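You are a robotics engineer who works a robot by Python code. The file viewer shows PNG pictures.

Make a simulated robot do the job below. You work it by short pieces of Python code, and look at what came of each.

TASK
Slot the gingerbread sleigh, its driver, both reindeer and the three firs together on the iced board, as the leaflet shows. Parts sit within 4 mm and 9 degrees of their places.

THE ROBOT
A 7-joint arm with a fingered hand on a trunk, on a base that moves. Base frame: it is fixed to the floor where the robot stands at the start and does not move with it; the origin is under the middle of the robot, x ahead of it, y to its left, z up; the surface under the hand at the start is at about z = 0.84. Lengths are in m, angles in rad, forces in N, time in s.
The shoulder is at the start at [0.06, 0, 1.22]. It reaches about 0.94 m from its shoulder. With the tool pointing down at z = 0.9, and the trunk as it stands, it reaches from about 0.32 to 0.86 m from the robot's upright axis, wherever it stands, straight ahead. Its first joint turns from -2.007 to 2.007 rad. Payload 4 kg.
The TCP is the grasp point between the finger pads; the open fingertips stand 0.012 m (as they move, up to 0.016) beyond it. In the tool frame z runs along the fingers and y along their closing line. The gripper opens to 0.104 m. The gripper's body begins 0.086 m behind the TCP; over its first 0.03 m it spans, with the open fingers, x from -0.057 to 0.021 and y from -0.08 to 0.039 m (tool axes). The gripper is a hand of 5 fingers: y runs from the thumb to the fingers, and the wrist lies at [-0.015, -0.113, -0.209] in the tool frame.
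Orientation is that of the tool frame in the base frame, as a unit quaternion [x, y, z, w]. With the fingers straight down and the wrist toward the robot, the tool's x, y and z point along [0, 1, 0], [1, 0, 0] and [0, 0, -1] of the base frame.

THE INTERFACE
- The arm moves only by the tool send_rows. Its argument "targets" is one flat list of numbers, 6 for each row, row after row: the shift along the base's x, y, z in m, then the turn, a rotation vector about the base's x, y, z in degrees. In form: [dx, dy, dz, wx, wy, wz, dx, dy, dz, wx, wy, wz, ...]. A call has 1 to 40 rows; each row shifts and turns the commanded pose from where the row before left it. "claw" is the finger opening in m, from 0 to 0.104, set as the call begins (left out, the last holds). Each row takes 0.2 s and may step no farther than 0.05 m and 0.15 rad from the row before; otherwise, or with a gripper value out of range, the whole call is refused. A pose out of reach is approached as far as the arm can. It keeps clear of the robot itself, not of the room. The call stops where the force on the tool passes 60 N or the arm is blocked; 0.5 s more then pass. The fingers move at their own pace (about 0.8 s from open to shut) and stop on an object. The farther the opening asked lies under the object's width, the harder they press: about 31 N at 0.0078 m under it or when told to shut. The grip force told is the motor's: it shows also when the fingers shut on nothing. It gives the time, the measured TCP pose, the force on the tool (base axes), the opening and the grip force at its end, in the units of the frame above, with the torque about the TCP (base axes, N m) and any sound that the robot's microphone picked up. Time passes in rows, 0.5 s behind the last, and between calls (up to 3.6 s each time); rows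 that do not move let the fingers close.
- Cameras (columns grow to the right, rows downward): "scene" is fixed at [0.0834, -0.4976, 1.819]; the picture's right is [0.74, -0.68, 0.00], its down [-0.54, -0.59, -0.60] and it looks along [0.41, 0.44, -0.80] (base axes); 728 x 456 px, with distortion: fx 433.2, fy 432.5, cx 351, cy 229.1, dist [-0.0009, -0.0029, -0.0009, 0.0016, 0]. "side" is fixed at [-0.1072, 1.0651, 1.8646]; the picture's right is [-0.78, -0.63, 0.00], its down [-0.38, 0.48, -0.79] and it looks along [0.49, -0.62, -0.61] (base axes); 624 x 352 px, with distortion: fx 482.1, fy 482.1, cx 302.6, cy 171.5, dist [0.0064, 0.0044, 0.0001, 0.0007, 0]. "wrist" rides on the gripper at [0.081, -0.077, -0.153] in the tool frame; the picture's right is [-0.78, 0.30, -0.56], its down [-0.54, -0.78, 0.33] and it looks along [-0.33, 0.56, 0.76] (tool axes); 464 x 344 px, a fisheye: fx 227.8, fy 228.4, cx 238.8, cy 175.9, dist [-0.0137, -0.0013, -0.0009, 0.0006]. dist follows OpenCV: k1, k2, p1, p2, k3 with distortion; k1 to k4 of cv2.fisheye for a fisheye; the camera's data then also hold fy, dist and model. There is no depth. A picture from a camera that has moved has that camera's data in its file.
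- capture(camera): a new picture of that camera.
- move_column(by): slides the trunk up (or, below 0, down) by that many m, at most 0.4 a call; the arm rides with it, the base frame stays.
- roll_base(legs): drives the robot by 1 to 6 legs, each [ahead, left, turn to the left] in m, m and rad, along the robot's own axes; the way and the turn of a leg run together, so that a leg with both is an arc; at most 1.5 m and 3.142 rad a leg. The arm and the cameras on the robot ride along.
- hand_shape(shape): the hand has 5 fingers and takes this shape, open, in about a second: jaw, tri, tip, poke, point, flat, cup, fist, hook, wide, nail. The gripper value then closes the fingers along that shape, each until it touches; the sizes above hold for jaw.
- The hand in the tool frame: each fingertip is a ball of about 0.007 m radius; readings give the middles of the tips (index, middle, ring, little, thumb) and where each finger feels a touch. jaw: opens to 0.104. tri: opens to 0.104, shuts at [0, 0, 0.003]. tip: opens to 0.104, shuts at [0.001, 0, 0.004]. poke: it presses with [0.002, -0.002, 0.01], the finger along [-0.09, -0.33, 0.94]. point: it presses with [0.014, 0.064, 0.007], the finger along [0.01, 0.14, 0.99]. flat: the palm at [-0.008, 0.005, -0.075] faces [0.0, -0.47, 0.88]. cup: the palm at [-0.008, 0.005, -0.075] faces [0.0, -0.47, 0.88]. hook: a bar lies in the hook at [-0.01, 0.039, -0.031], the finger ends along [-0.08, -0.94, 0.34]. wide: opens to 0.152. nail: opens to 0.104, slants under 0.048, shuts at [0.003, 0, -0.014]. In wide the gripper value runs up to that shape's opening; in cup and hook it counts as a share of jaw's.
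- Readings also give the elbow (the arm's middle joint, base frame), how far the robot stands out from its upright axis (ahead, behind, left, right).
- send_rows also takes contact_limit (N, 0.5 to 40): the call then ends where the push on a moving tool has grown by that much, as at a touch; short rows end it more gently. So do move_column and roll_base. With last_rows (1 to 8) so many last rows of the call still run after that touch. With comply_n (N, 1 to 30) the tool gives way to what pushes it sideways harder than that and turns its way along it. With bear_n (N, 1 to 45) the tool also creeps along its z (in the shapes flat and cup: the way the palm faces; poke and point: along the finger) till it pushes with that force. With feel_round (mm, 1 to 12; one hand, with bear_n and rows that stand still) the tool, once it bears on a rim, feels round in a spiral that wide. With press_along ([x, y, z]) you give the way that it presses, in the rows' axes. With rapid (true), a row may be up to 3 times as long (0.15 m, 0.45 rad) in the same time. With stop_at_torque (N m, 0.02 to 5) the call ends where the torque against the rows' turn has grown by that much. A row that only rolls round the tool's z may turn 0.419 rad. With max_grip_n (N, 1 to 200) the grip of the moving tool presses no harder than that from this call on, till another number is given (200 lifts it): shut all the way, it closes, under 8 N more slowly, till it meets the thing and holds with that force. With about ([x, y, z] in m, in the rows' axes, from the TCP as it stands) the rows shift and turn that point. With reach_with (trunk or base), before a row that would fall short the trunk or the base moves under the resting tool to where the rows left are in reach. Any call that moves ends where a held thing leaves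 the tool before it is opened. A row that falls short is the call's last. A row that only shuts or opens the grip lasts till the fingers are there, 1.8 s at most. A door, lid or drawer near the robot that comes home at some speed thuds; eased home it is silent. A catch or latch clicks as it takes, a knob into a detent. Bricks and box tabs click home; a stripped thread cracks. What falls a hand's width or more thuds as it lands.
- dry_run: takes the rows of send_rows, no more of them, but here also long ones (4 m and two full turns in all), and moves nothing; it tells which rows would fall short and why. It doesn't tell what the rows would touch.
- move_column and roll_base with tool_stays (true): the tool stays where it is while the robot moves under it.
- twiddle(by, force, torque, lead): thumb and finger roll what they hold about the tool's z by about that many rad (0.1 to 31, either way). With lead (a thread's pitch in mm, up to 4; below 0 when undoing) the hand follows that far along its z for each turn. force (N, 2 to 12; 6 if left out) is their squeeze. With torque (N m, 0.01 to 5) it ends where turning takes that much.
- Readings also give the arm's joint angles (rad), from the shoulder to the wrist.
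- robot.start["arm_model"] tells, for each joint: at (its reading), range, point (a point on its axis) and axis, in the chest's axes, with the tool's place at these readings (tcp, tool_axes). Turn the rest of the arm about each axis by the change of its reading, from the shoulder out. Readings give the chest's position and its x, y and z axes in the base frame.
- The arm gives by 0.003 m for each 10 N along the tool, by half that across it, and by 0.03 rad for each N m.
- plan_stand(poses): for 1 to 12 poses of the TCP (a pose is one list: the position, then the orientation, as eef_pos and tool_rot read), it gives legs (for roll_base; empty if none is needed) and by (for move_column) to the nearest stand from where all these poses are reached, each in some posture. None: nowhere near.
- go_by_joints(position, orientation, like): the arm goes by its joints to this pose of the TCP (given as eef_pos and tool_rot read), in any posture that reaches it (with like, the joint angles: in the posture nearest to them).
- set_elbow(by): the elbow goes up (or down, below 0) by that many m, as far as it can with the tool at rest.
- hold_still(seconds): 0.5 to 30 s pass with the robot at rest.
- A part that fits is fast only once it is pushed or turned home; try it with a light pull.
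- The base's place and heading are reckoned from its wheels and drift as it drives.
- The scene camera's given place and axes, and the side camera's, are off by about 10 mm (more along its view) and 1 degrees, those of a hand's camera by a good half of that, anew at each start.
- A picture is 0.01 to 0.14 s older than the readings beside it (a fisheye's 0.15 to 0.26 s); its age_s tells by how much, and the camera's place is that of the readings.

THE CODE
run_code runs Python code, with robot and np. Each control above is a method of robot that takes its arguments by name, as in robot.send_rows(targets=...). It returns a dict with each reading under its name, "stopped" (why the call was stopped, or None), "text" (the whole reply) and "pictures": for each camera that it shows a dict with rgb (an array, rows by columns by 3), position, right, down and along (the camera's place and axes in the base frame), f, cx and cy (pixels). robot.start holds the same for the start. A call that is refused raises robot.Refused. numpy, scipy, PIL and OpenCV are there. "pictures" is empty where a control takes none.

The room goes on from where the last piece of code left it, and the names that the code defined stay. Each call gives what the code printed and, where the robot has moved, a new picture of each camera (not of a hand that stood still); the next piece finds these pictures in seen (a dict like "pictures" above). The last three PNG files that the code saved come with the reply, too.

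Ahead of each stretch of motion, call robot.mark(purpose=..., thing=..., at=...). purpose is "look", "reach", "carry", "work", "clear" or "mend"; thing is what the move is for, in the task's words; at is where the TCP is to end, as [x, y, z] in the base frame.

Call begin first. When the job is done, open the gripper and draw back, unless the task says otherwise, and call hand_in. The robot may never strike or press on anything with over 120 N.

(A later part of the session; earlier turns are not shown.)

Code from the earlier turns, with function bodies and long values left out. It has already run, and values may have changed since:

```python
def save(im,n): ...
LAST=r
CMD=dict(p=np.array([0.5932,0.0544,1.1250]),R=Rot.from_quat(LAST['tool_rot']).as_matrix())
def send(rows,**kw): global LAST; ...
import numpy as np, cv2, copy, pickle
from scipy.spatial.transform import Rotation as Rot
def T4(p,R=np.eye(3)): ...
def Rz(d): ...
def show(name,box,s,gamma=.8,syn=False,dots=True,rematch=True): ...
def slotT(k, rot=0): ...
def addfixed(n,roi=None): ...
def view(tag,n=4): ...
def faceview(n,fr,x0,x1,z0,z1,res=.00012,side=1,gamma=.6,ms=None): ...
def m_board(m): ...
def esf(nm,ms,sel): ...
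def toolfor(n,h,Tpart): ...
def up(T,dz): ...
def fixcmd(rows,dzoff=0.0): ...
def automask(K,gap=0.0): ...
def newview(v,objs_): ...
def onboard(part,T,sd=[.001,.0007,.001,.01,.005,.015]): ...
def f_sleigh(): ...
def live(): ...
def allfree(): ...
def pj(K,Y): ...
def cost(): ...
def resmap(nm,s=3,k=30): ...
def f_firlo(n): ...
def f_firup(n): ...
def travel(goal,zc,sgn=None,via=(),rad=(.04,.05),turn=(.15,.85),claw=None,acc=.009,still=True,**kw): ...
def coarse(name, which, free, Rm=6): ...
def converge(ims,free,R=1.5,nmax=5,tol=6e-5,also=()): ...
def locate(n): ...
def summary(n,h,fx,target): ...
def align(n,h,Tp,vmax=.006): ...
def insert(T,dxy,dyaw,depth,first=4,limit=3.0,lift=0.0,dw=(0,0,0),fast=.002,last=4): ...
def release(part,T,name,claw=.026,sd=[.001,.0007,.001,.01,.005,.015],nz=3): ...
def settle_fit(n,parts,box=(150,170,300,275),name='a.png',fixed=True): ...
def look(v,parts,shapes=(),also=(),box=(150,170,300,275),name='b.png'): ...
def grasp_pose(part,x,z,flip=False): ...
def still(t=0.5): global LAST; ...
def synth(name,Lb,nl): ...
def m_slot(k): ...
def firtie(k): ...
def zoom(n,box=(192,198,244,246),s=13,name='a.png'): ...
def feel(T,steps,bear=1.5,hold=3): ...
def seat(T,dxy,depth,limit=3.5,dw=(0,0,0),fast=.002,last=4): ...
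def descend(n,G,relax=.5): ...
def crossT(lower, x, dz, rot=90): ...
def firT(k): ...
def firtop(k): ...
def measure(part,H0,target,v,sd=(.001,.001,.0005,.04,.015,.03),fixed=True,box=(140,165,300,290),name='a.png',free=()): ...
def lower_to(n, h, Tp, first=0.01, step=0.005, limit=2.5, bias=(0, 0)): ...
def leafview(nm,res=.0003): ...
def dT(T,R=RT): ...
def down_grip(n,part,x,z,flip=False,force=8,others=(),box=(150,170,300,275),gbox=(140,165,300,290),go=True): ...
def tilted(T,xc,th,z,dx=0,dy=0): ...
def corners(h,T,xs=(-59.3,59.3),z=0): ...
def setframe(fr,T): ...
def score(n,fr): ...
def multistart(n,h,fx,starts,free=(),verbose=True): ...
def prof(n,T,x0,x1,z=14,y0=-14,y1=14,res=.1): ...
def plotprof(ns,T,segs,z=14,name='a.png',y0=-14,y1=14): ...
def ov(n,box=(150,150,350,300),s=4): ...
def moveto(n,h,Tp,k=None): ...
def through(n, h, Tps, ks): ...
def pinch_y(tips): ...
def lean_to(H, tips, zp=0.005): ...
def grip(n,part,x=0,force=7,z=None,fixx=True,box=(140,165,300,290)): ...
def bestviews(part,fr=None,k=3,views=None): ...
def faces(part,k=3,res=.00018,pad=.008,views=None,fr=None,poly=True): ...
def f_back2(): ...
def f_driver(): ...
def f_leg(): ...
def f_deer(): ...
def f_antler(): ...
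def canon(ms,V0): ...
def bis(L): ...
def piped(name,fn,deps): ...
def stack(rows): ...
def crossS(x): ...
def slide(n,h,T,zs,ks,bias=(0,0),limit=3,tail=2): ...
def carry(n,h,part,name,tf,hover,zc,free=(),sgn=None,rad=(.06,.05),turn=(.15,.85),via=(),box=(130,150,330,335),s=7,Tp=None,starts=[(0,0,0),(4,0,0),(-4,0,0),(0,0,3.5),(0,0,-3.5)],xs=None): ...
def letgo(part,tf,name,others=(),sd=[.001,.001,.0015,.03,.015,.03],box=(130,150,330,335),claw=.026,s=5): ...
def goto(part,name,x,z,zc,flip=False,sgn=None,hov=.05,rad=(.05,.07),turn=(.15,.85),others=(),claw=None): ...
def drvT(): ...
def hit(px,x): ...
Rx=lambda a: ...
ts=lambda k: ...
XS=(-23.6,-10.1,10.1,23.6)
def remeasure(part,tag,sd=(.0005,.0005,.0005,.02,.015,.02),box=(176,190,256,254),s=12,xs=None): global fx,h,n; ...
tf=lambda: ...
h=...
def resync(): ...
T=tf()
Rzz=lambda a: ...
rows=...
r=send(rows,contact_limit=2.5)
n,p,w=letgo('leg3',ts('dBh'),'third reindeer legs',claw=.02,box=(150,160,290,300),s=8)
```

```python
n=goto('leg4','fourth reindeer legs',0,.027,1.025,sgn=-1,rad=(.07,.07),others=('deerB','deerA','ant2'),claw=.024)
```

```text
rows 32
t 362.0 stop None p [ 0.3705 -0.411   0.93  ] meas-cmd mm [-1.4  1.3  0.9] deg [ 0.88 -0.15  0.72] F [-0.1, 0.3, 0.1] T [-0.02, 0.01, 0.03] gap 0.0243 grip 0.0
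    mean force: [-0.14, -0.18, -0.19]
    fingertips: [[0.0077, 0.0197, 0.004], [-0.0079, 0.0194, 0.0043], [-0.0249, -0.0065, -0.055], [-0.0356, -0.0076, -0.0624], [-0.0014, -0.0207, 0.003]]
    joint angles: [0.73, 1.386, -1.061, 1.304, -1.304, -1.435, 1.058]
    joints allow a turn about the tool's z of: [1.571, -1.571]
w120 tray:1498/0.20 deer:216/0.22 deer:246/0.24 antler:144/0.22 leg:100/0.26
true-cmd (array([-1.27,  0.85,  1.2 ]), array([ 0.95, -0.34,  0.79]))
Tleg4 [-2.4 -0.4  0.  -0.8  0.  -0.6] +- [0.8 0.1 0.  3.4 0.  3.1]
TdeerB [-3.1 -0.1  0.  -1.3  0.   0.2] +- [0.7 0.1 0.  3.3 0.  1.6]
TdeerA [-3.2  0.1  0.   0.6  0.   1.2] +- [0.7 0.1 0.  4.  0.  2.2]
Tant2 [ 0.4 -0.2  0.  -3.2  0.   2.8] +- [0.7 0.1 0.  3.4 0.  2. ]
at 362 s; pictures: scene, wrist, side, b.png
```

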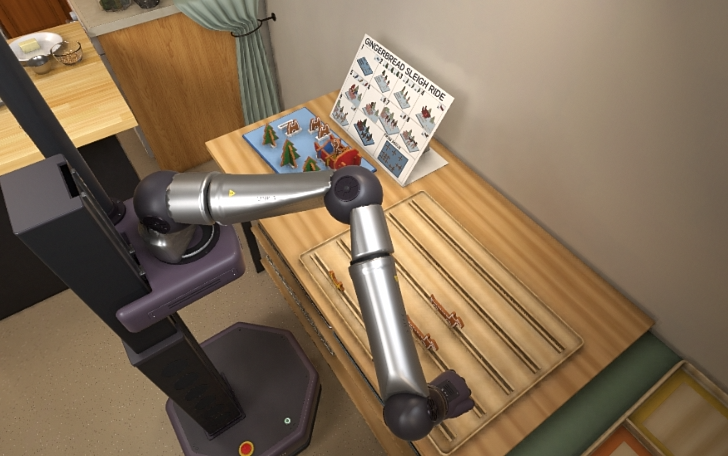

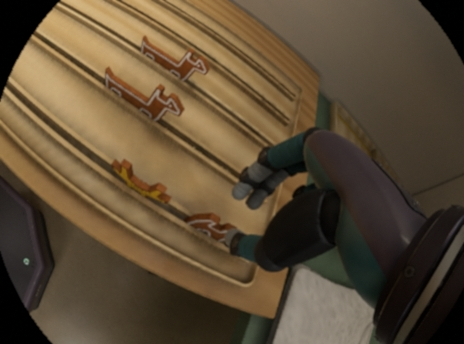

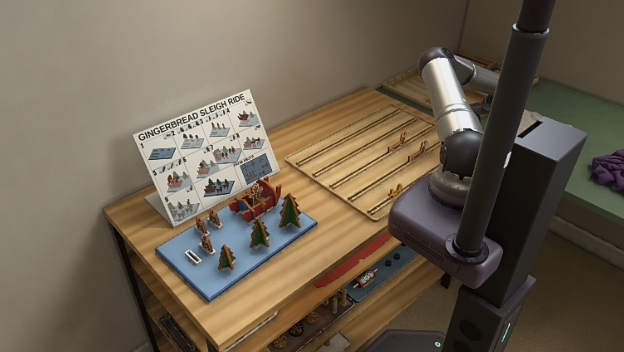

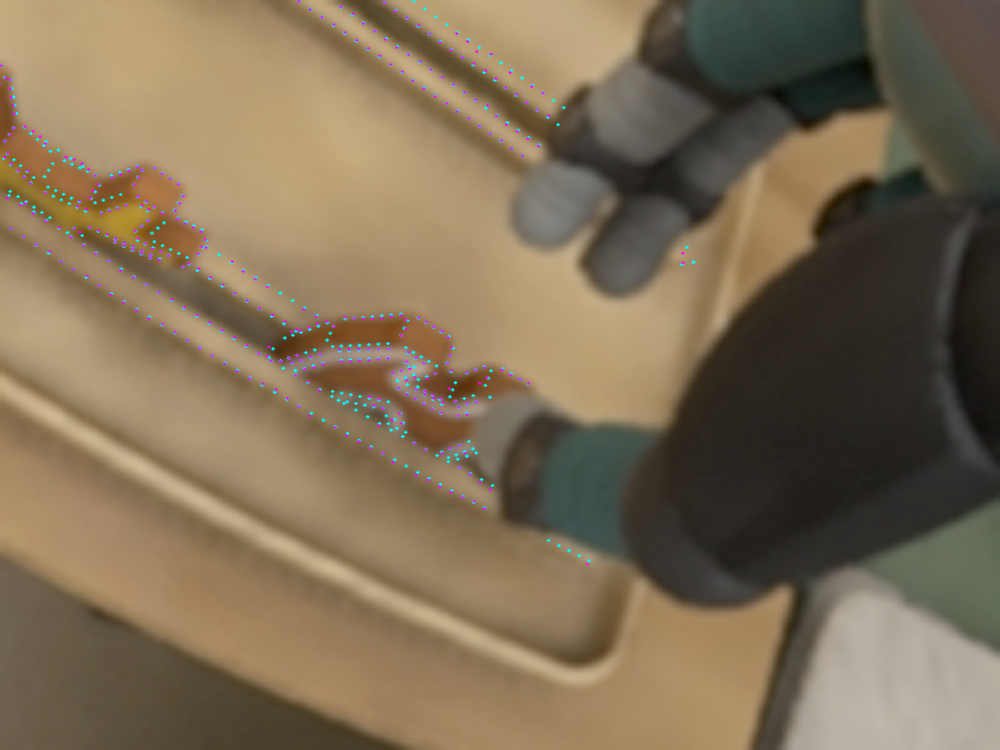

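```python
n,h,fx=down_grip(n,'leg4',0,.027,force=10)
```

```text
down [  0.5   0.5 -51.7] [-0.95  0.34 -0.95]
t 363.5 stop None p [ 0.3733 -0.4099  0.8778] meas-cmd mm [0.9 1.9 0.4] deg [ 1.12 -0.2   0.54] F [-0.4, 0.2, -0.1] T [-0.01, -0.01, 0.02] gap 0.0243 grip 0.1
    mean force: [0.17, -0.23, -0.35]
    fingertips: [[0.0077, 0.0197, 0.004], [-0.0079, 0.0194, 0.0043], [-0.0249, -0.0065, -0.055], [-0.0356, -0.0076, -0.0624], [-0.0014, -0.0207, 0.003]]
    joint angles: [0.737, 1.482, -1.019, 1.278, -1.223, -1.363, 1.019]
    joints allow a turn about the tool's z of: [4.014, -1.745]
w121 tray:1197/0.22 deer:251/0.21 deer:347/0.32 antler:199/0.30 leg:99/0.18
true-cmd (array([0.8 , 3.01, 0.18]), array([ 1.14, -0.29,  0.56]))
Tleg4 [-2.4 -0.2  0.  -2.3  0.  -0.8] +- [0.1 0.2 0.  3.2 0.  2.9]
grip point in tool [-3.2 -1.8  2.6] [-0.33 -0.15 -0.22]
shift [-2.3 -2.9  1. ]
t 365.2 stop None p [ 0.3711 -0.4149  0.878 ] meas-cmd mm [ 0.9 -0.2 -0.5] deg [ 1.12 -0.2   0.54] F [1.3, -0.2, -0.3] T [0.01, -0.01, 0.06] gap 0.003 grip 10.4
    mean force: [0.41, -0.03, 0.27]
    fingertips: [[0.0081, 0.0068, 0.0047], [-0.0087, 0.0062, 0.0041], [-0.0243, -0.0069, -0.0613], [-0.0366, -0.0077, -0.0673], [-0.0003, -0.0105, 0.0028]]
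    touch: [[0.0084, 0.0019, 0.0042], [-0.008, 0.0022, 0.0038], -, -, [-0.0006, -0.0047, 0.0016]]
    joint angles: [0.745, 1.484, -1.021, 1.265, -1.225, -1.365, 1.021]
    joints allow a turn about the tool's z of: [1.571, -1.571]
w122 tray:1163/0.23 deer:251/0.24 deer:352/0.32 antler:208/0.27 leg:43/0.13
held (array([-0.94,  1.14, 30.06]), array([-3.96,  0.77,  0.8 ])) +- [0.4 0.4 0.5 8.7 9.  8.3]
tips in part [[9.5, -7.3, 24.8], [-7.3, -6.9, 25.6], [0.9, 9.7, 28.0]]
true-cmd (array([ 1.07,  2.41, -0.97]), array([ 1.07, -0.32,  0.58]))
at 365 s; pictures: scene, wrist, side, a.png
```

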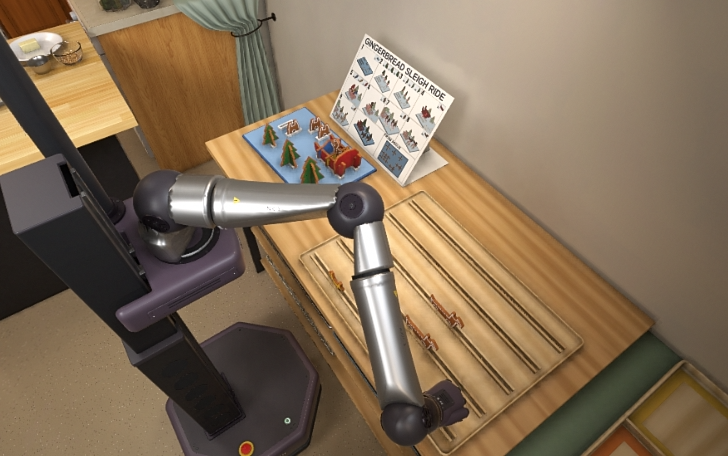

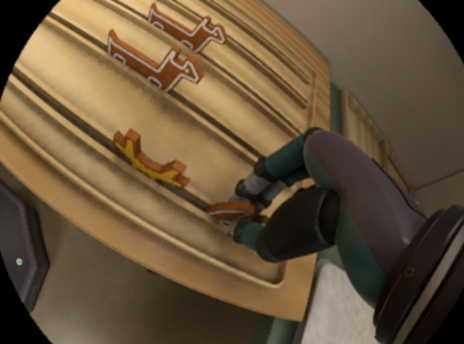

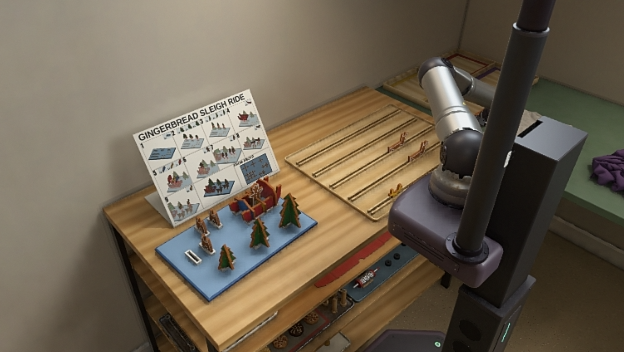

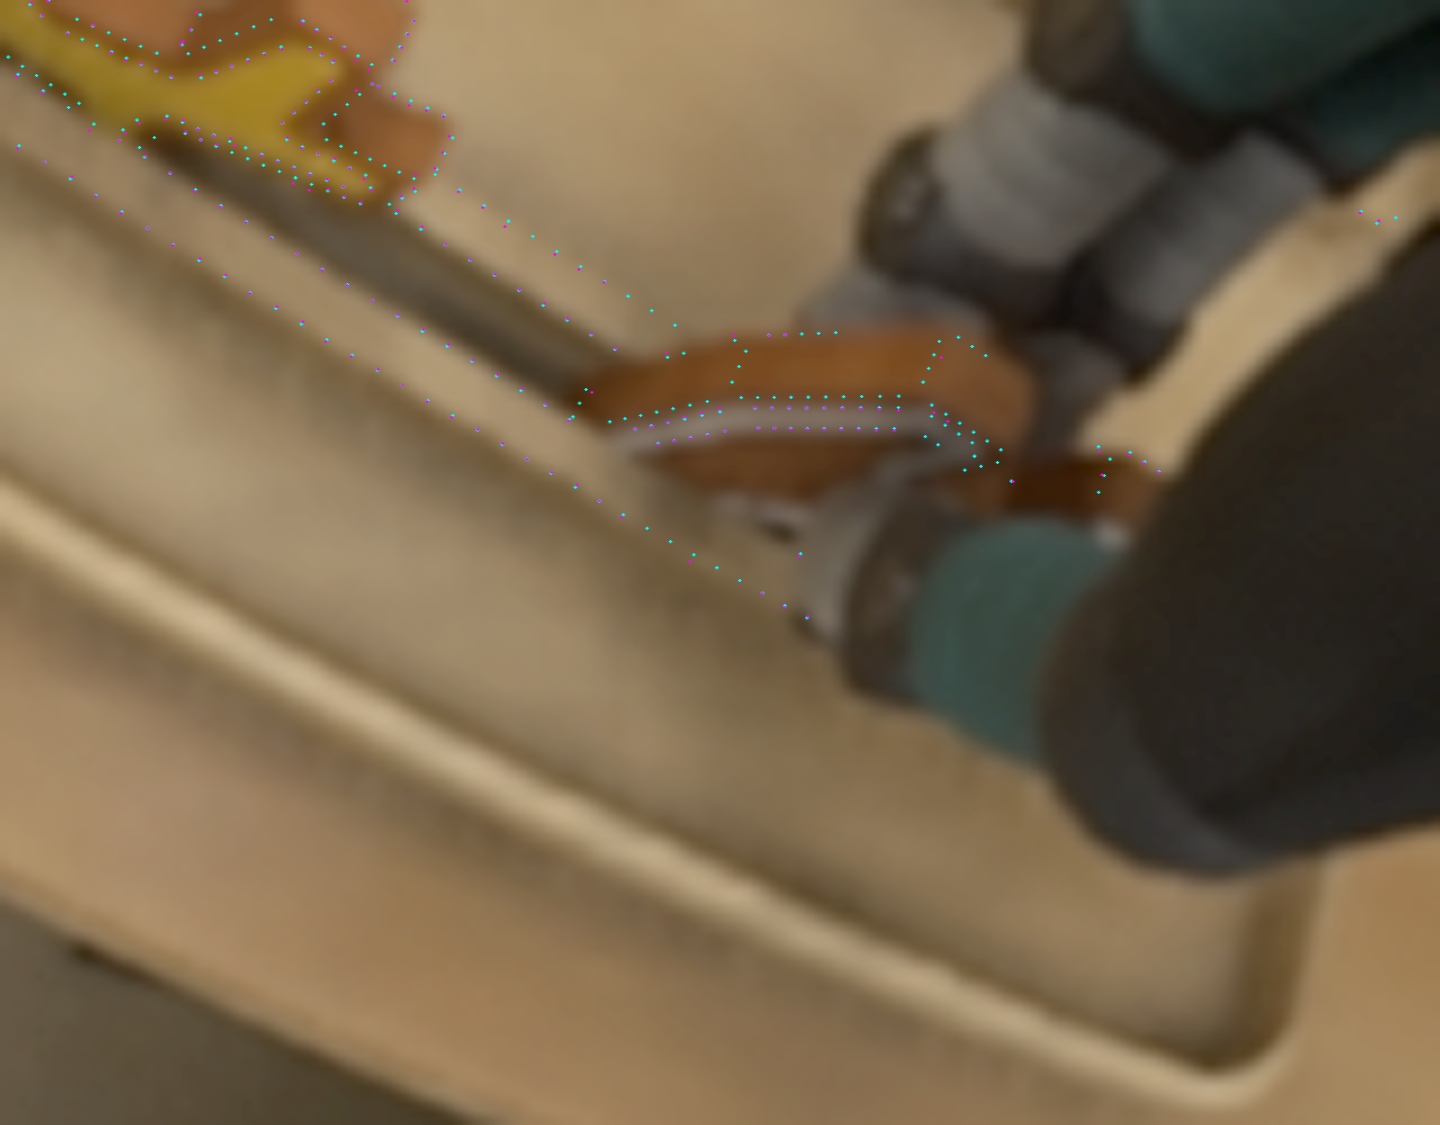

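```python
tf=lambda:slotT('dBf')
pre=lambda a,z:T4([0,0,z])@Rx(a)@T4([0,0,-z])
n,h,fx=carry(n,h,'leg4','fourth reindeer legs',tf,0,1.037,sgn=+1,rad=(.07,.06),Tp=tilted(tf(),23.6,7,22.5,1,0)@pre(-3.5,.027),xs=XS,box=(150,160,290,290),s=9,free=['leg3'])
```

```text
[0.716  0.5502 0.9072] [-6.2 -4.4 95.1]
rows 35
t 373.6 stop None p [0.7186 0.5496 0.9073] meas-cmd mm [ 1.3 -1.3 -0.4] deg [0.24 0.86 0.56] F [0.4, 0.0, -0.7] T [-0.02, -0.03, -0.01] gap 0.0021 grip 10.0
    mean force: [-0.3, -0.04, -0.04]
    fingertips: [[0.0078, 0.0057, 0.004], [-0.0087, 0.0062, 0.0041], [-0.0249, -0.0048, -0.0652], [-0.037, -0.0063, -0.0708], [-0.0003, -0.0105, 0.0028]]
    touch: [[0.0083, 0.0015, 0.0039], [-0.01, 0.0013, 0.0036], -, -, [0.0001, -0.0058, 0.0028]]
    joint angles: [-1.061, 1.41, -0.878, 1.023, -1.372, -1.011, 1.307]
    joints allow a turn about the tool's z of: [1.047, -0.698]
(0, 0, 0) 57.3 (array([-0.79, -1.27, 31.35]), array([1.56, 1.03, 0.35]))
(4, 0, 0) 58.2 (array([-0.79, -1.39, 31.37]), array([1.64, 1.01, 0.55]))
(-4, 0, 0) 56.6 (array([-0.73, -1.46, 31.33]), array([1.71, 1.04, 0.5 ]))
(0, 0, 3.5) 57.5 (array([-0.75, -1.45, 31.3 ]), array([1.66, 0.9 , 0.45]))
(0, 0, -3.5) 57.6 (array([-0.75, -1.45, 31.37]), array([1.74, 1.07, 0.5 ]))
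w123 board:161/0.34 leaf:45/0.30 s_firM:11/0.75 s_firS:29/0.31 s_dAf:50/0.19 s_dBh:68/0.66 s_dBf:62/0.20 firMlo:32/0.53 firSlo:102/0.31 firSup:167/0.48 leg:81/0.36 leg:85/0.22 leg:66/0.22
w123scene leg:4/0.39
w123side leg:3/1.85
held (array([-0.8 , -1.27, 31.35]), array([1.56, 0.91, 0.24])) +- [0.3 0.4 0.7 6.8 7.3 9. ]
tips in part [[9.1, -6.2, 27.4], [-7.4, -6.8, 27.6], [0.9, 10.0, 28.3]]
PART IN TARGET (array([-2.19, -1.34, 24.86]), array([1.69, 6.36, 1.  ]))
true-cmd (array([2.45, 0.86, 0.26]), array([0.36, 0.52, 0.62]))
Bleg3 [-0.2 -0.1  0.4  2.7 16.3 -6.6] +- [0.4 0.2 0.4 4.2 6.2 3.6]
corners in target [[-25.64, -1.79, 27.46], [-12.23, -1.54, 25.97], [7.85, -1.15, 23.74], [21.26, -0.89, 22.25]]
at 374 s; pictures: scene, wrist, side, a.png
```

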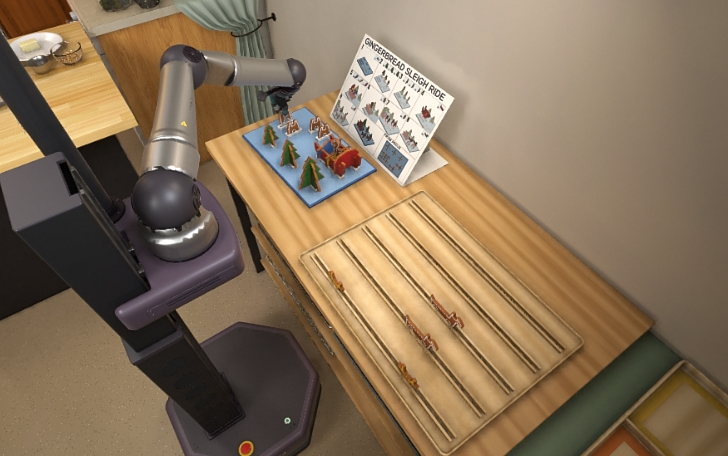

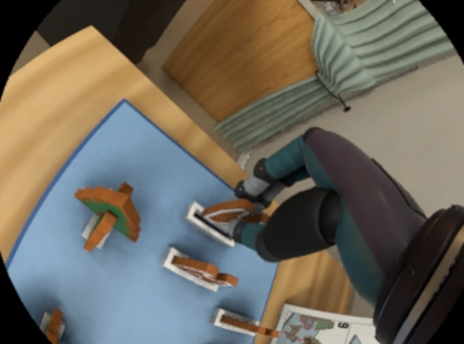

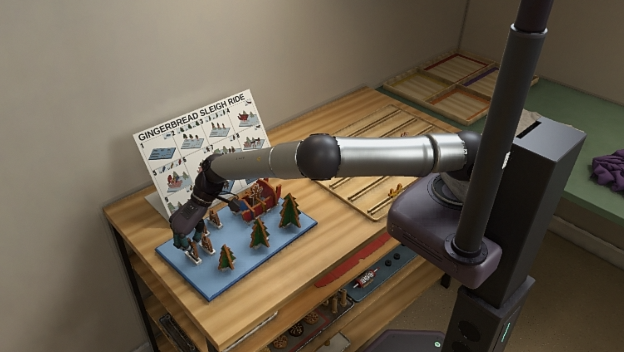

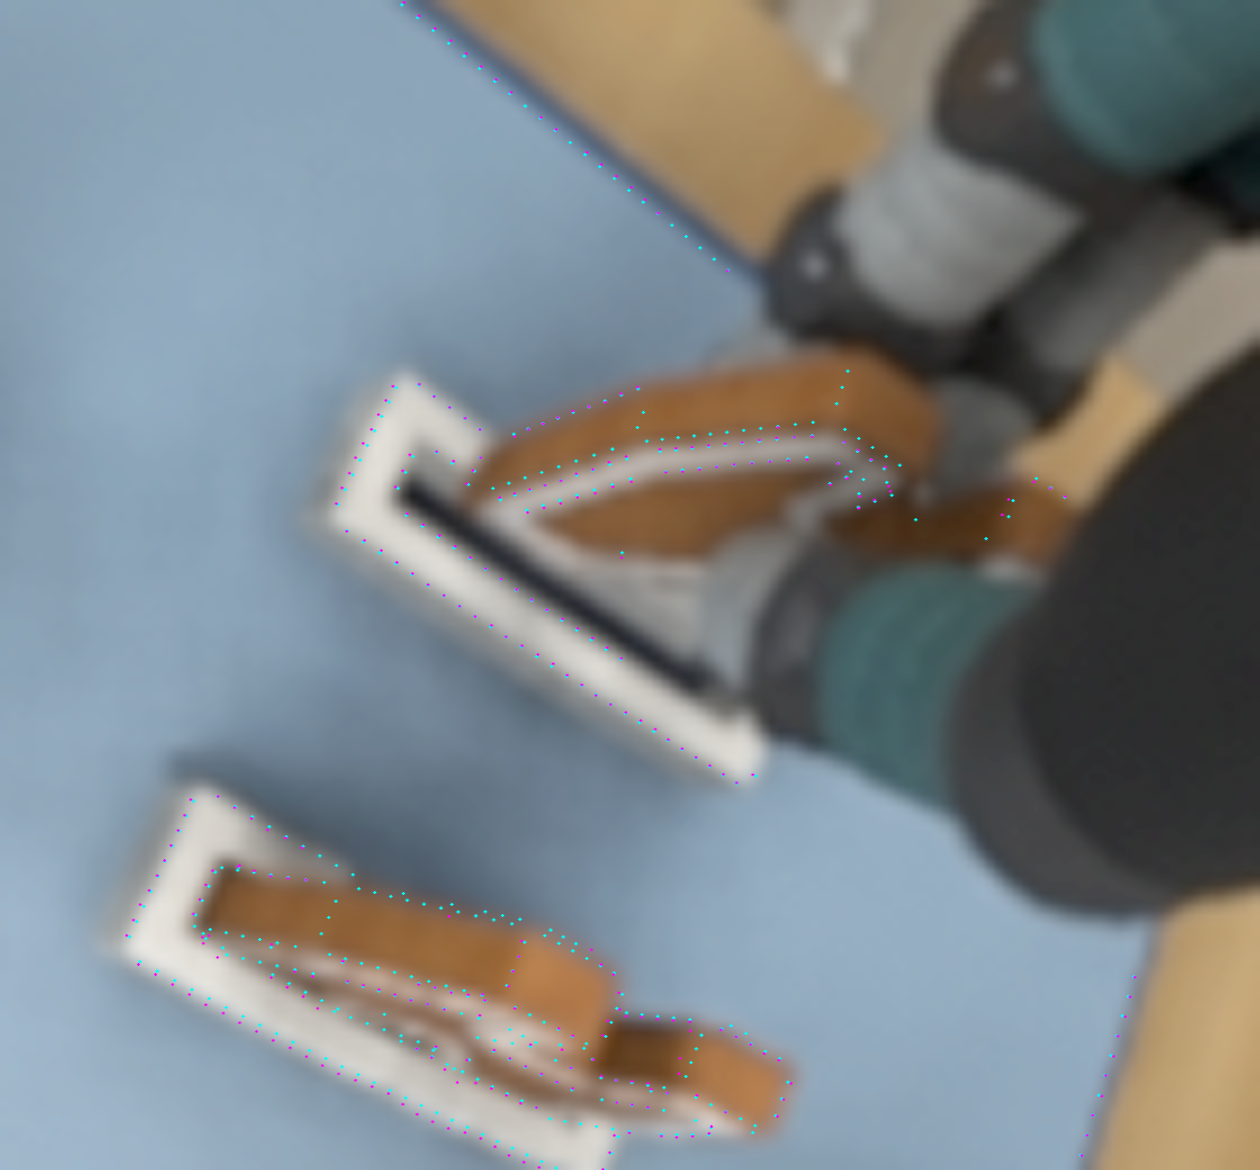

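```python
T=tf();lower_to(n,h,tilted(T,23.6,7,17,-.6,-.5),first=.004)
remeasure('leg4','leg4 low',sd=(.0006,.0006,.0006,.03,.025,.04))
```

```text
move [-2.25 -1.51 -5.01] [ 1.69 -0.8  -0.9 ]
t 374.8 stop None p [0.7149 0.5488 0.9012] meas-cmd mm [-0.1 -0.6 -1.4] deg [0.21 1.11 0.56] F [0.4, 0.3, 0.0] T [0.0, 0.02, -0.01] gap 0.0016 grip 9.5
    mean force: [0.42, -0.01, -0.29]
    fingertips: [[0.0087, 0.0057, 0.0037], [-0.0071, 0.0057, 0.0043], [-0.0249, -0.0048, -0.0652], [-0.037, -0.0063, -0.0708], [-0.0003, -0.0105, 0.0028]]
    touch: [[0.0079, 0.0009, 0.0039], [-0.0076, 0.0016, 0.0035], -, -, [-0.0001, -0.0062, 0.0023]]
    joint angles: [-1.068, 1.401, -0.852, 1.075, -1.318, -0.986, 1.241]
    joints allow a turn about the tool's z of: [2.618, -0.873]
w124 board:161/0.29 leaf:42/0.27 s_firM:8/0.58 s_firS:27/0.47 s_dAf:46/0.21 s_dBh:68/0.52 s_dBf:32/0.38 firMlo:24/0.25 firSlo:110/0.44 firSup:205/0.40 leg:75/0.83 leg:109/0.24 leg:53/0.29
w124scene leg:9/0.05
w124side leg:2/1.28
held (array([-0.48, -0.99, 31.03]), array([ 1.43,  2.6 , -1.79])) +- [ 0.4  0.5  0.5  8.9  9.6 15.5]
tips in part [[10.2, -6.3, 27.1], [-5.6, -5.8, 27.2], [1.8, 10.2, 27.9]]
PART IN TARGET (array([ 2.1 ,  0.27, 19.81]), array([0.01, 5.26, 2.08]))
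true-cmd (array([ 0.24,  0.01, -0.07]), array([0.38, 0.57, 0.67]))
corners in target [[-21.38, -0.59, 21.98], [-7.95, -0.1, 20.74], [12.15, 0.63, 18.89], [25.59, 1.12, 17.65]]
at 375 s; pictures: scene, wrist, side, a.png
```

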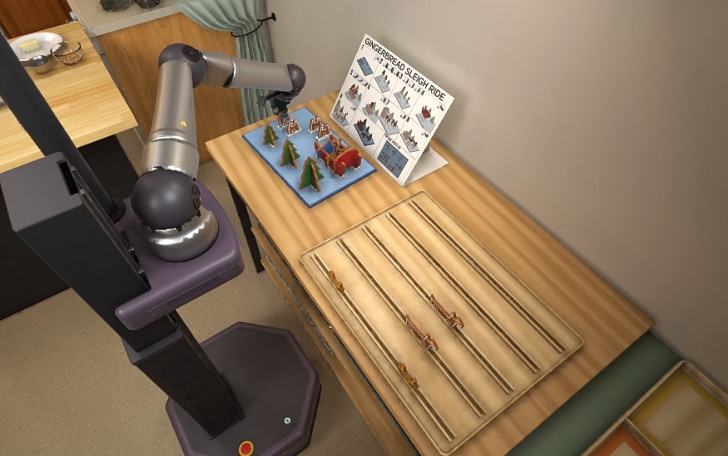

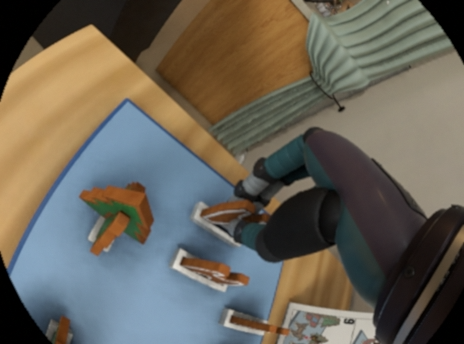

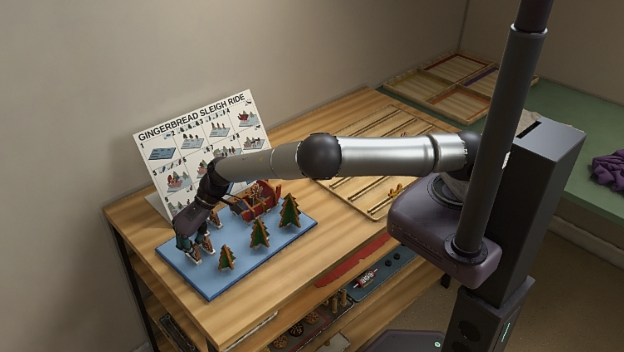

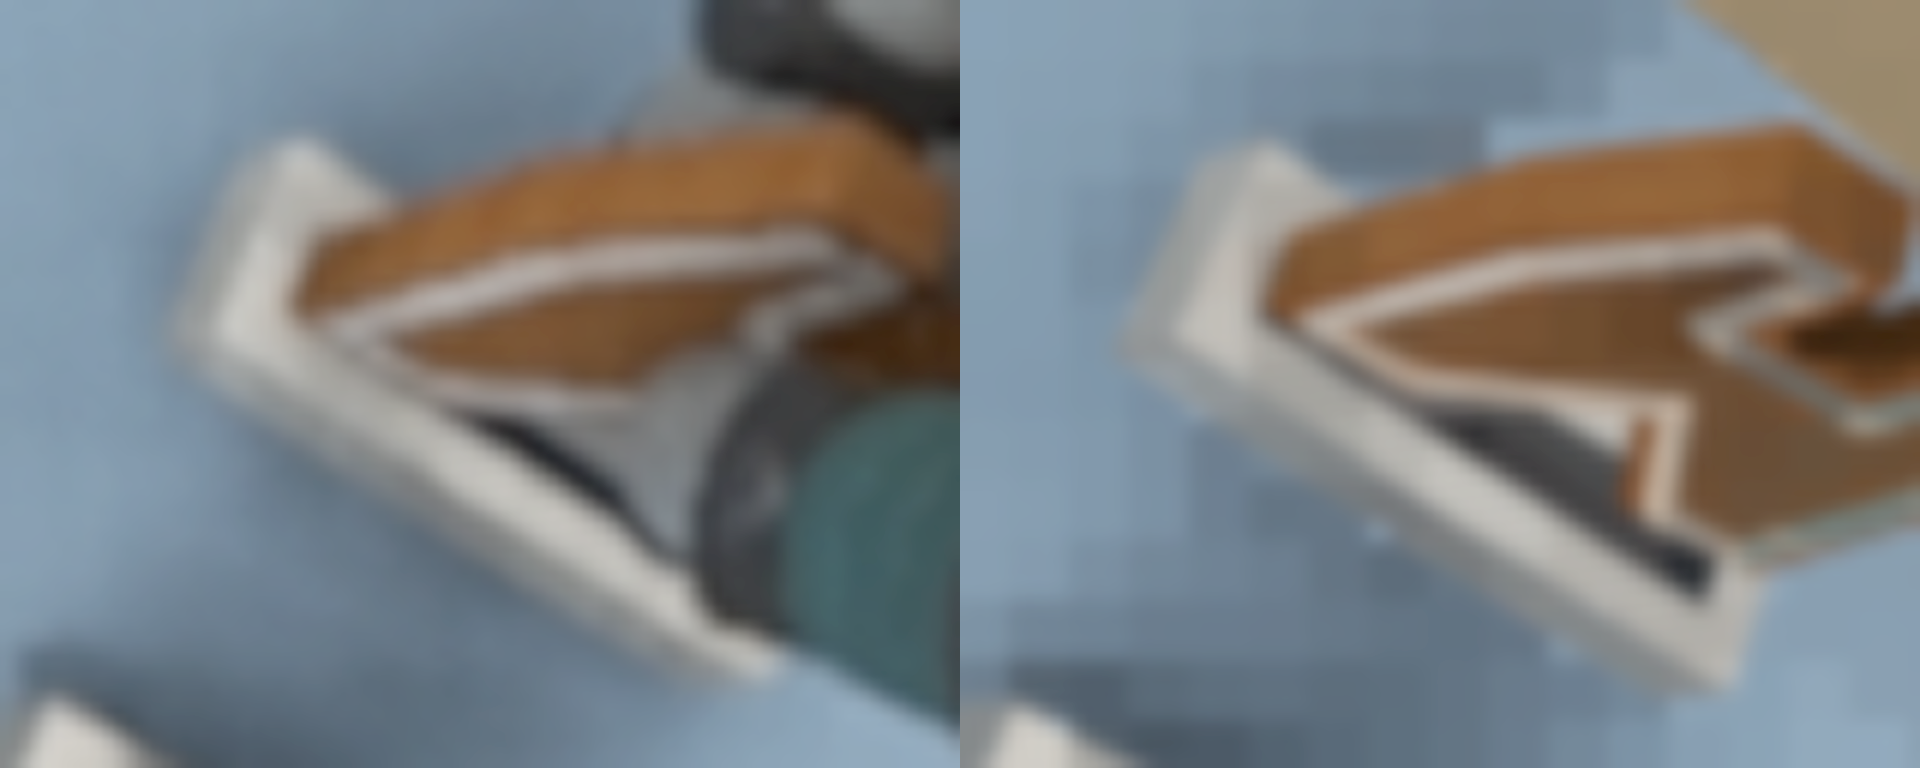

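```python
T=tf();rows=through(n,h,[tilted(T,23.6,7,16.5,-1.2,-.1)@Rzz(.4),tilted(T,23.6,7,11,-1.2,-.1)@Rzz(.4)],[2,3])+[np.zeros(6)]*2
r=send(rows,contact_limit=1.8)
if r['stopped']: fixcmd(rows,0);resync()
remeasure('leg4','leg4 dip',sd=(.0006,.0006,.0005,.03,.025,.04))
```

```text
leg [ 2.25  0.43 -0.59] [-0.06 -1.74 -1.68]
  leg [-0.   0.  -5.5] [0. 0. 0.]
t 376.6 stop stopped in row 7: the force on the tool changed by as much as was asked; the commanded pose now lies on the row's line, as far along as the tool got p [0.7188 0.5494 0.8974] meas-cmd mm [ 3.8 -0.  -5.2] deg [ 0.23 -0.84 -0.95] F [0.9, -0.2, 1.7] T [-0.02, 0.03, 0.01] gap 0.0023 grip 9.7
    mean force: [0.43, 0.11, 1.59]
    fingertips: [[0.0087, 0.0057, 0.0037], [-0.0092, 0.0057, 0.0041], [-0.0249, -0.0048, -0.0652], [-0.037, -0.0063, -0.0708], [-0.0003, -0.0105, 0.0028]]
    touch: [[0.0091, 0.0008, 0.0029], [-0.0098, 0.0017, 0.0043], -, -, [-0.0002, -0.0052, 0.0026]]
    joint angles: [-1.084, 1.403, -0.846, 1.096, -1.288, -0.939, 1.216]
    joints allow a turn about the tool's z of: [2.618, -0.873]
    stopped in row 7: the force on the tool changed by as much as was asked; the commanded pose now lies on the row's line, as far along as the tool got
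w125 board:163/0.26 leaf:41/0.33 s_firM:1/1.40 s_firS:19/0.50 s_dAf:47/0.17 s_dBh:61/0.40 s_dBf:31/0.28 firMlo:13/0.51 firSlo:119/0.40 firSup:200/0.45 leg:83/0.36 leg:99/0.29 leg:57/0.24
w125scene leg:8/0.42
w125side leg:3/1.57
held (array([-0.03, -0.73, 30.9 ]), array([ 1.69,  3.67, -1.74])) +- [ 0.4  0.4  0.5  8.4  9.8 14.3]
tips in part [[10.3, -5.9, 26.8], [-7.6, -5.4, 27.5], [1.8, 10.6, 27.8]]
PART IN TARGET (array([-1.54, -0.71, 15.61]), array([0.21, 5.99, 0.42]))
true-cmd (array([1.19, 0.07, 0.75]), array([ 0.14, -0.41,  0.53]))
corners in target [[-25.01, -0.89, 18.08], [-11.59, -0.79, 16.67], [8.5, -0.63, 14.56], [21.93, -0.53, 13.15]]
at 377 s; pictures: scene, wrist, side, a.png
```

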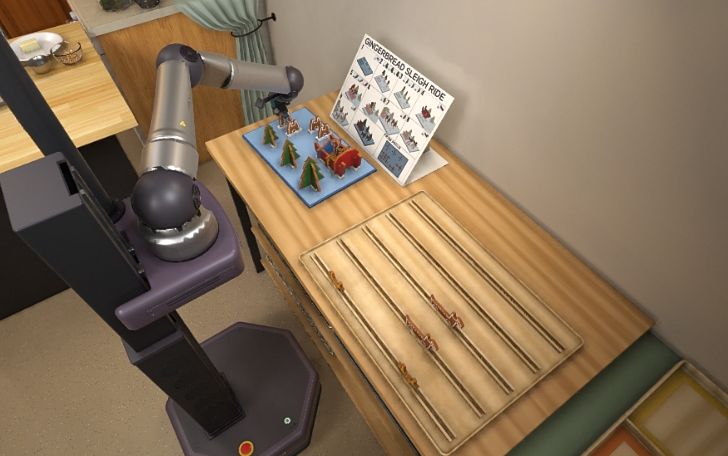

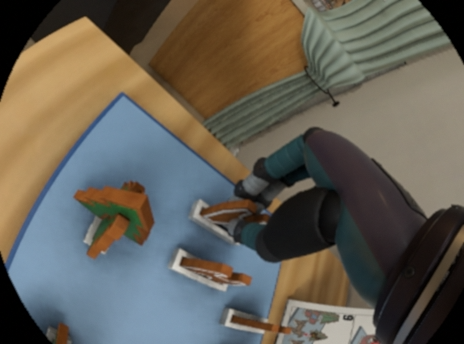

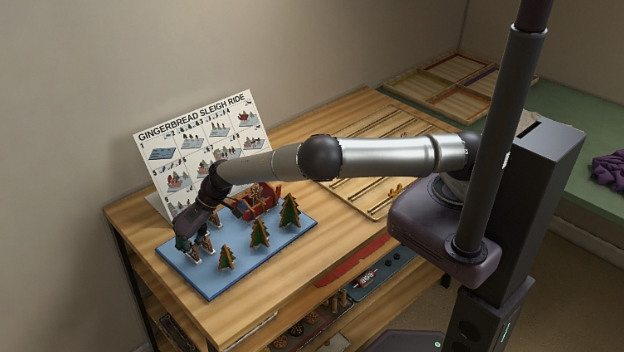

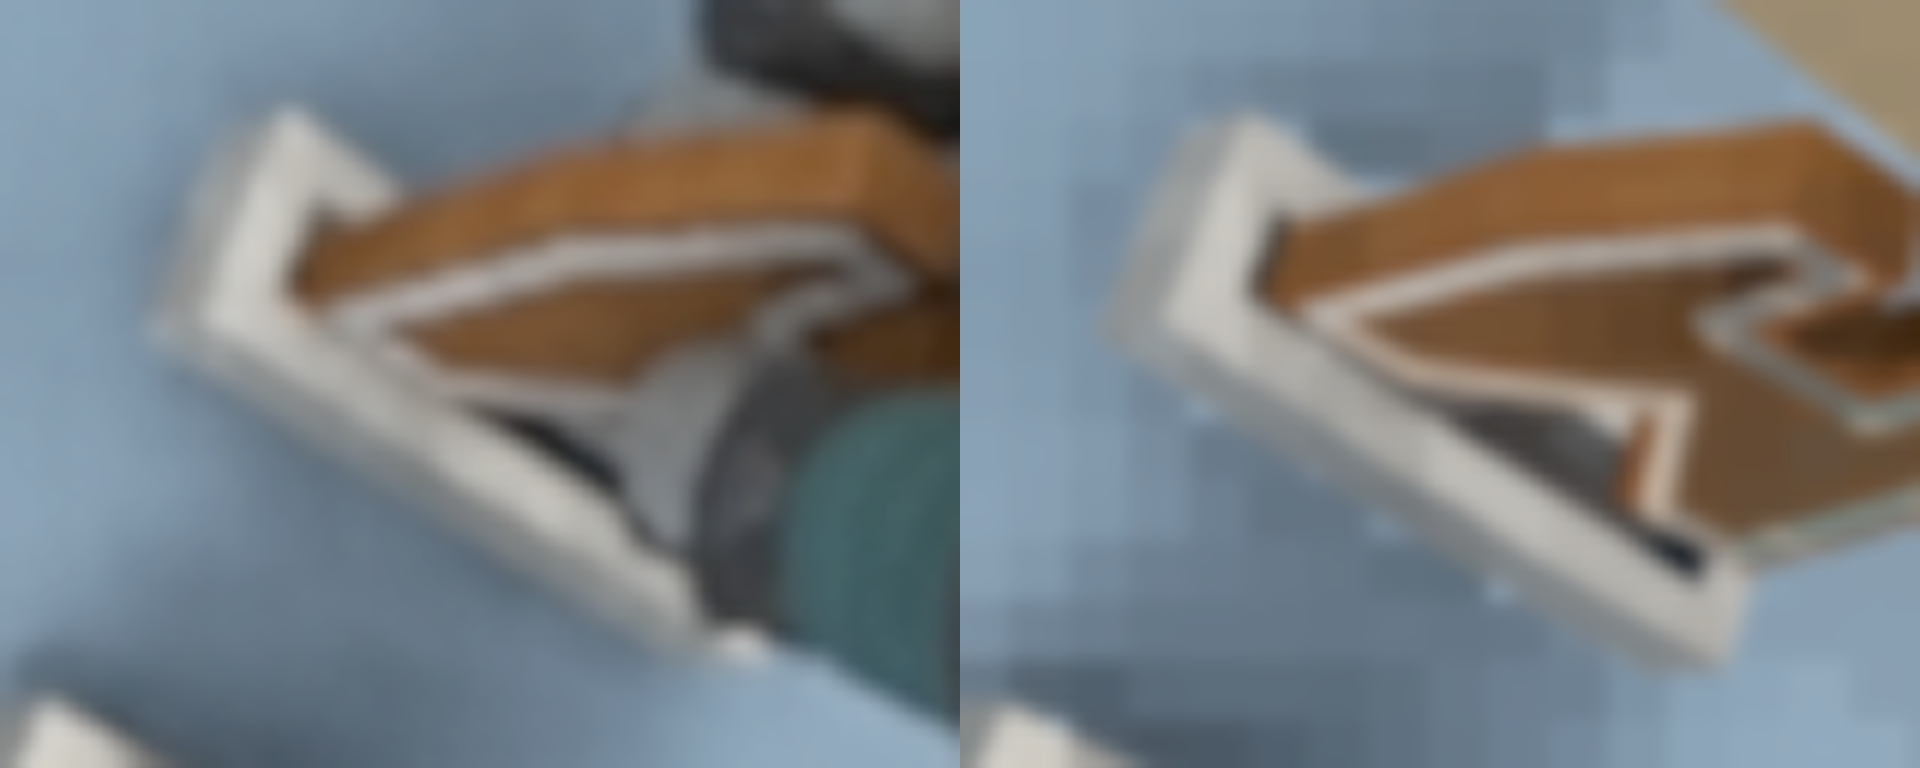

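```python
T=tf();plotprof([n,'w116','w108'][:1],T,[(22.5,24),(19,21.5),(4,7)],name='b.png');save(np.hstack([show(n,(192,200,222,230),30,gamma=.7,dots=False,rematch=False),show(n,(192,200,222,230),30,gamma=.7,dots=True,rematch=False)]),'a.png')
```

```text
at 377 s; pictures: b.png, a.png
```

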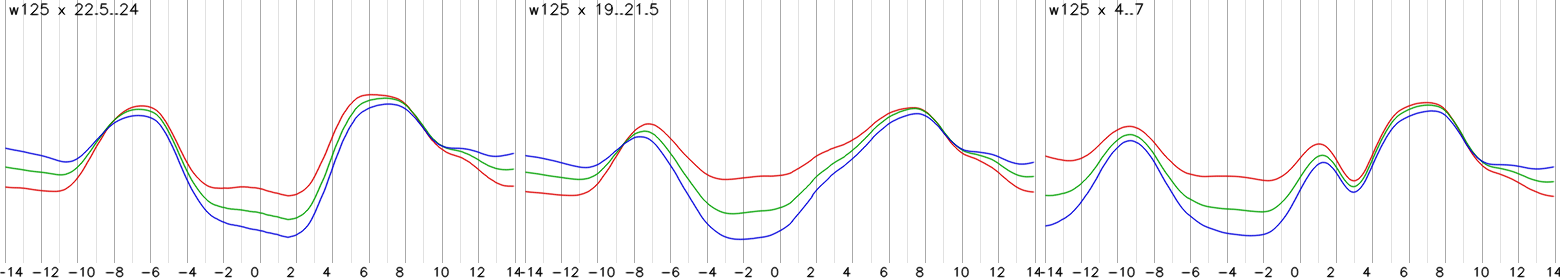

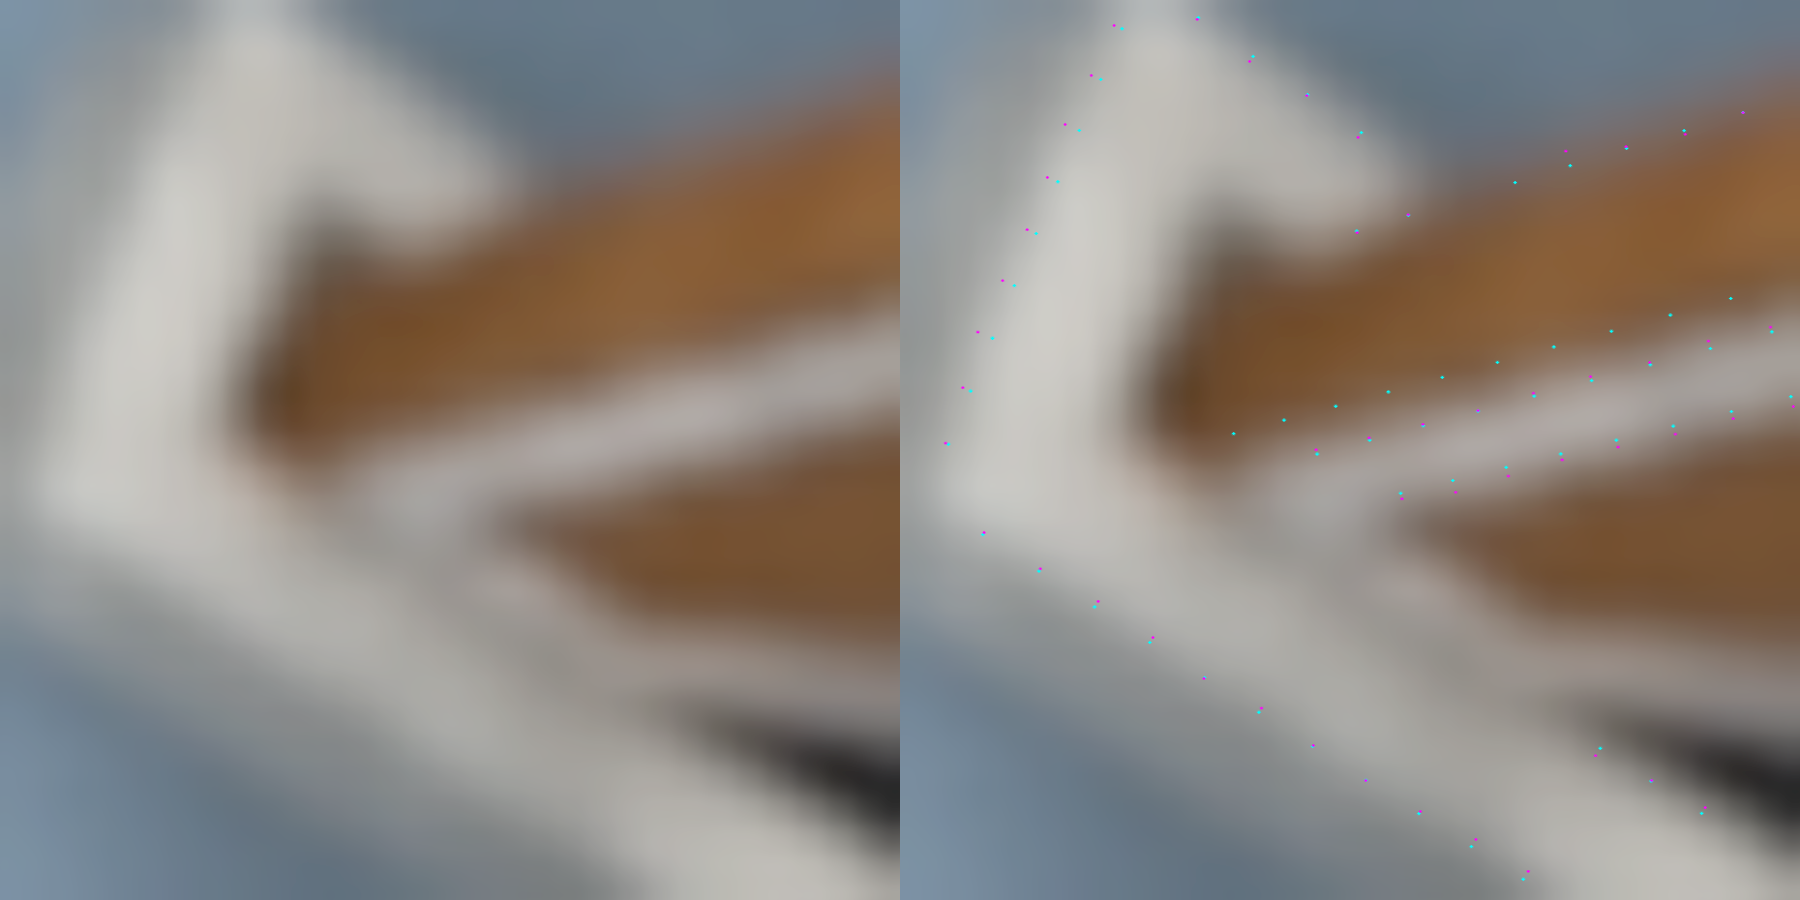

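```python
T=tf();rows=through(n,h,[tilted(T,23.6,6.7,14.6,-1.4,-1.4),tilted(T,23.6,6.7,10.3,-1.4,-1.4)],[2,3])+[np.zeros(6)]*2
r=send(rows,contact_limit=1.8)
if r['stopped']: fixcmd(rows,0);resync()
remeasure('leg4','leg4 dip',sd=(.0006,.0006,.0005,.03,.025,.04))
```

```text
leg [-0.62  0.66  1.67] [ 0.16 -0.73 -0.41]
  leg [-0.   0.  -4.3] [0. 0. 0.]
t 378.3 stop stopped in row 6: the force on the tool changed by as much as was asked; the commanded pose now lies on the row's line, as far along as the tool got p [0.7177 0.5514 0.8979] meas-cmd mm [0.4 1.5 0.5] deg [-0.   -0.69  0.03] F [0.0, -0.7, 0.7] T [0.01, 0.01, 0.01] gap 0.0024 grip 9.9
    fingertips: [[0.0087, 0.0057, 0.0037], [-0.0092, 0.0063, 0.0043], [-0.0249, -0.0048, -0.0652], [-0.037, -0.0063, -0.0708], [-0.0003, -0.0105, 0.0028]]
    touch: [[0.0092, 0.0013, 0.0036], [-0.0093, 0.0021, 0.0043], -, -, [0.0, -0.005, 0.0033]]
    joint angles: [-1.093, 1.398, -0.845, 1.11, -1.278, -0.922, 1.208]
    joints allow a turn about the tool's z of: [2.618, -0.873]
    stopped in row 6: the force on the tool changed by as much as was asked; the commanded pose now lies on the row's line, as far along as the tool got
w126 board:161/0.26 leaf:42/0.25 s_firS:23/0.46 s_dAf:45/0.25 s_dBh:64/0.54 s_dBf:34/0.27 firMlo:15/0.19 firSlo:130/0.40 firSup:198/0.43 leg:77/0.34 leg:95/0.26 leg:61/0.23
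w126scene leg:7/0.15
w126side leg:1/1.25
held (array([ 0.1 , -0.77, 30.79]), array([ 2.69,  4.18, -3.62])) +- [ 0.4  0.4  0.5  8.1  9.3 14.4]
tips in part [[10.2, -5.8, 26.7], [-7.7, -5.3, 27.4], [2.3, 11.0, 27.4]]
PART IN TARGET (array([-1.04, -1.77, 15.93]), array([1.32, 6.07, 1.71]))
true-cmd (array([1.26, 0.57, 0.42]), array([ 0.16, -0.31,  0.49]))
corners in target [[-24.5, -2.5, 18.42], [-11.08, -2.08, 17.0], [9.0, -1.46, 14.87], [22.41, -1.04, 13.44]]
at 378 s; pictures: scene, wrist, side, a.png
```

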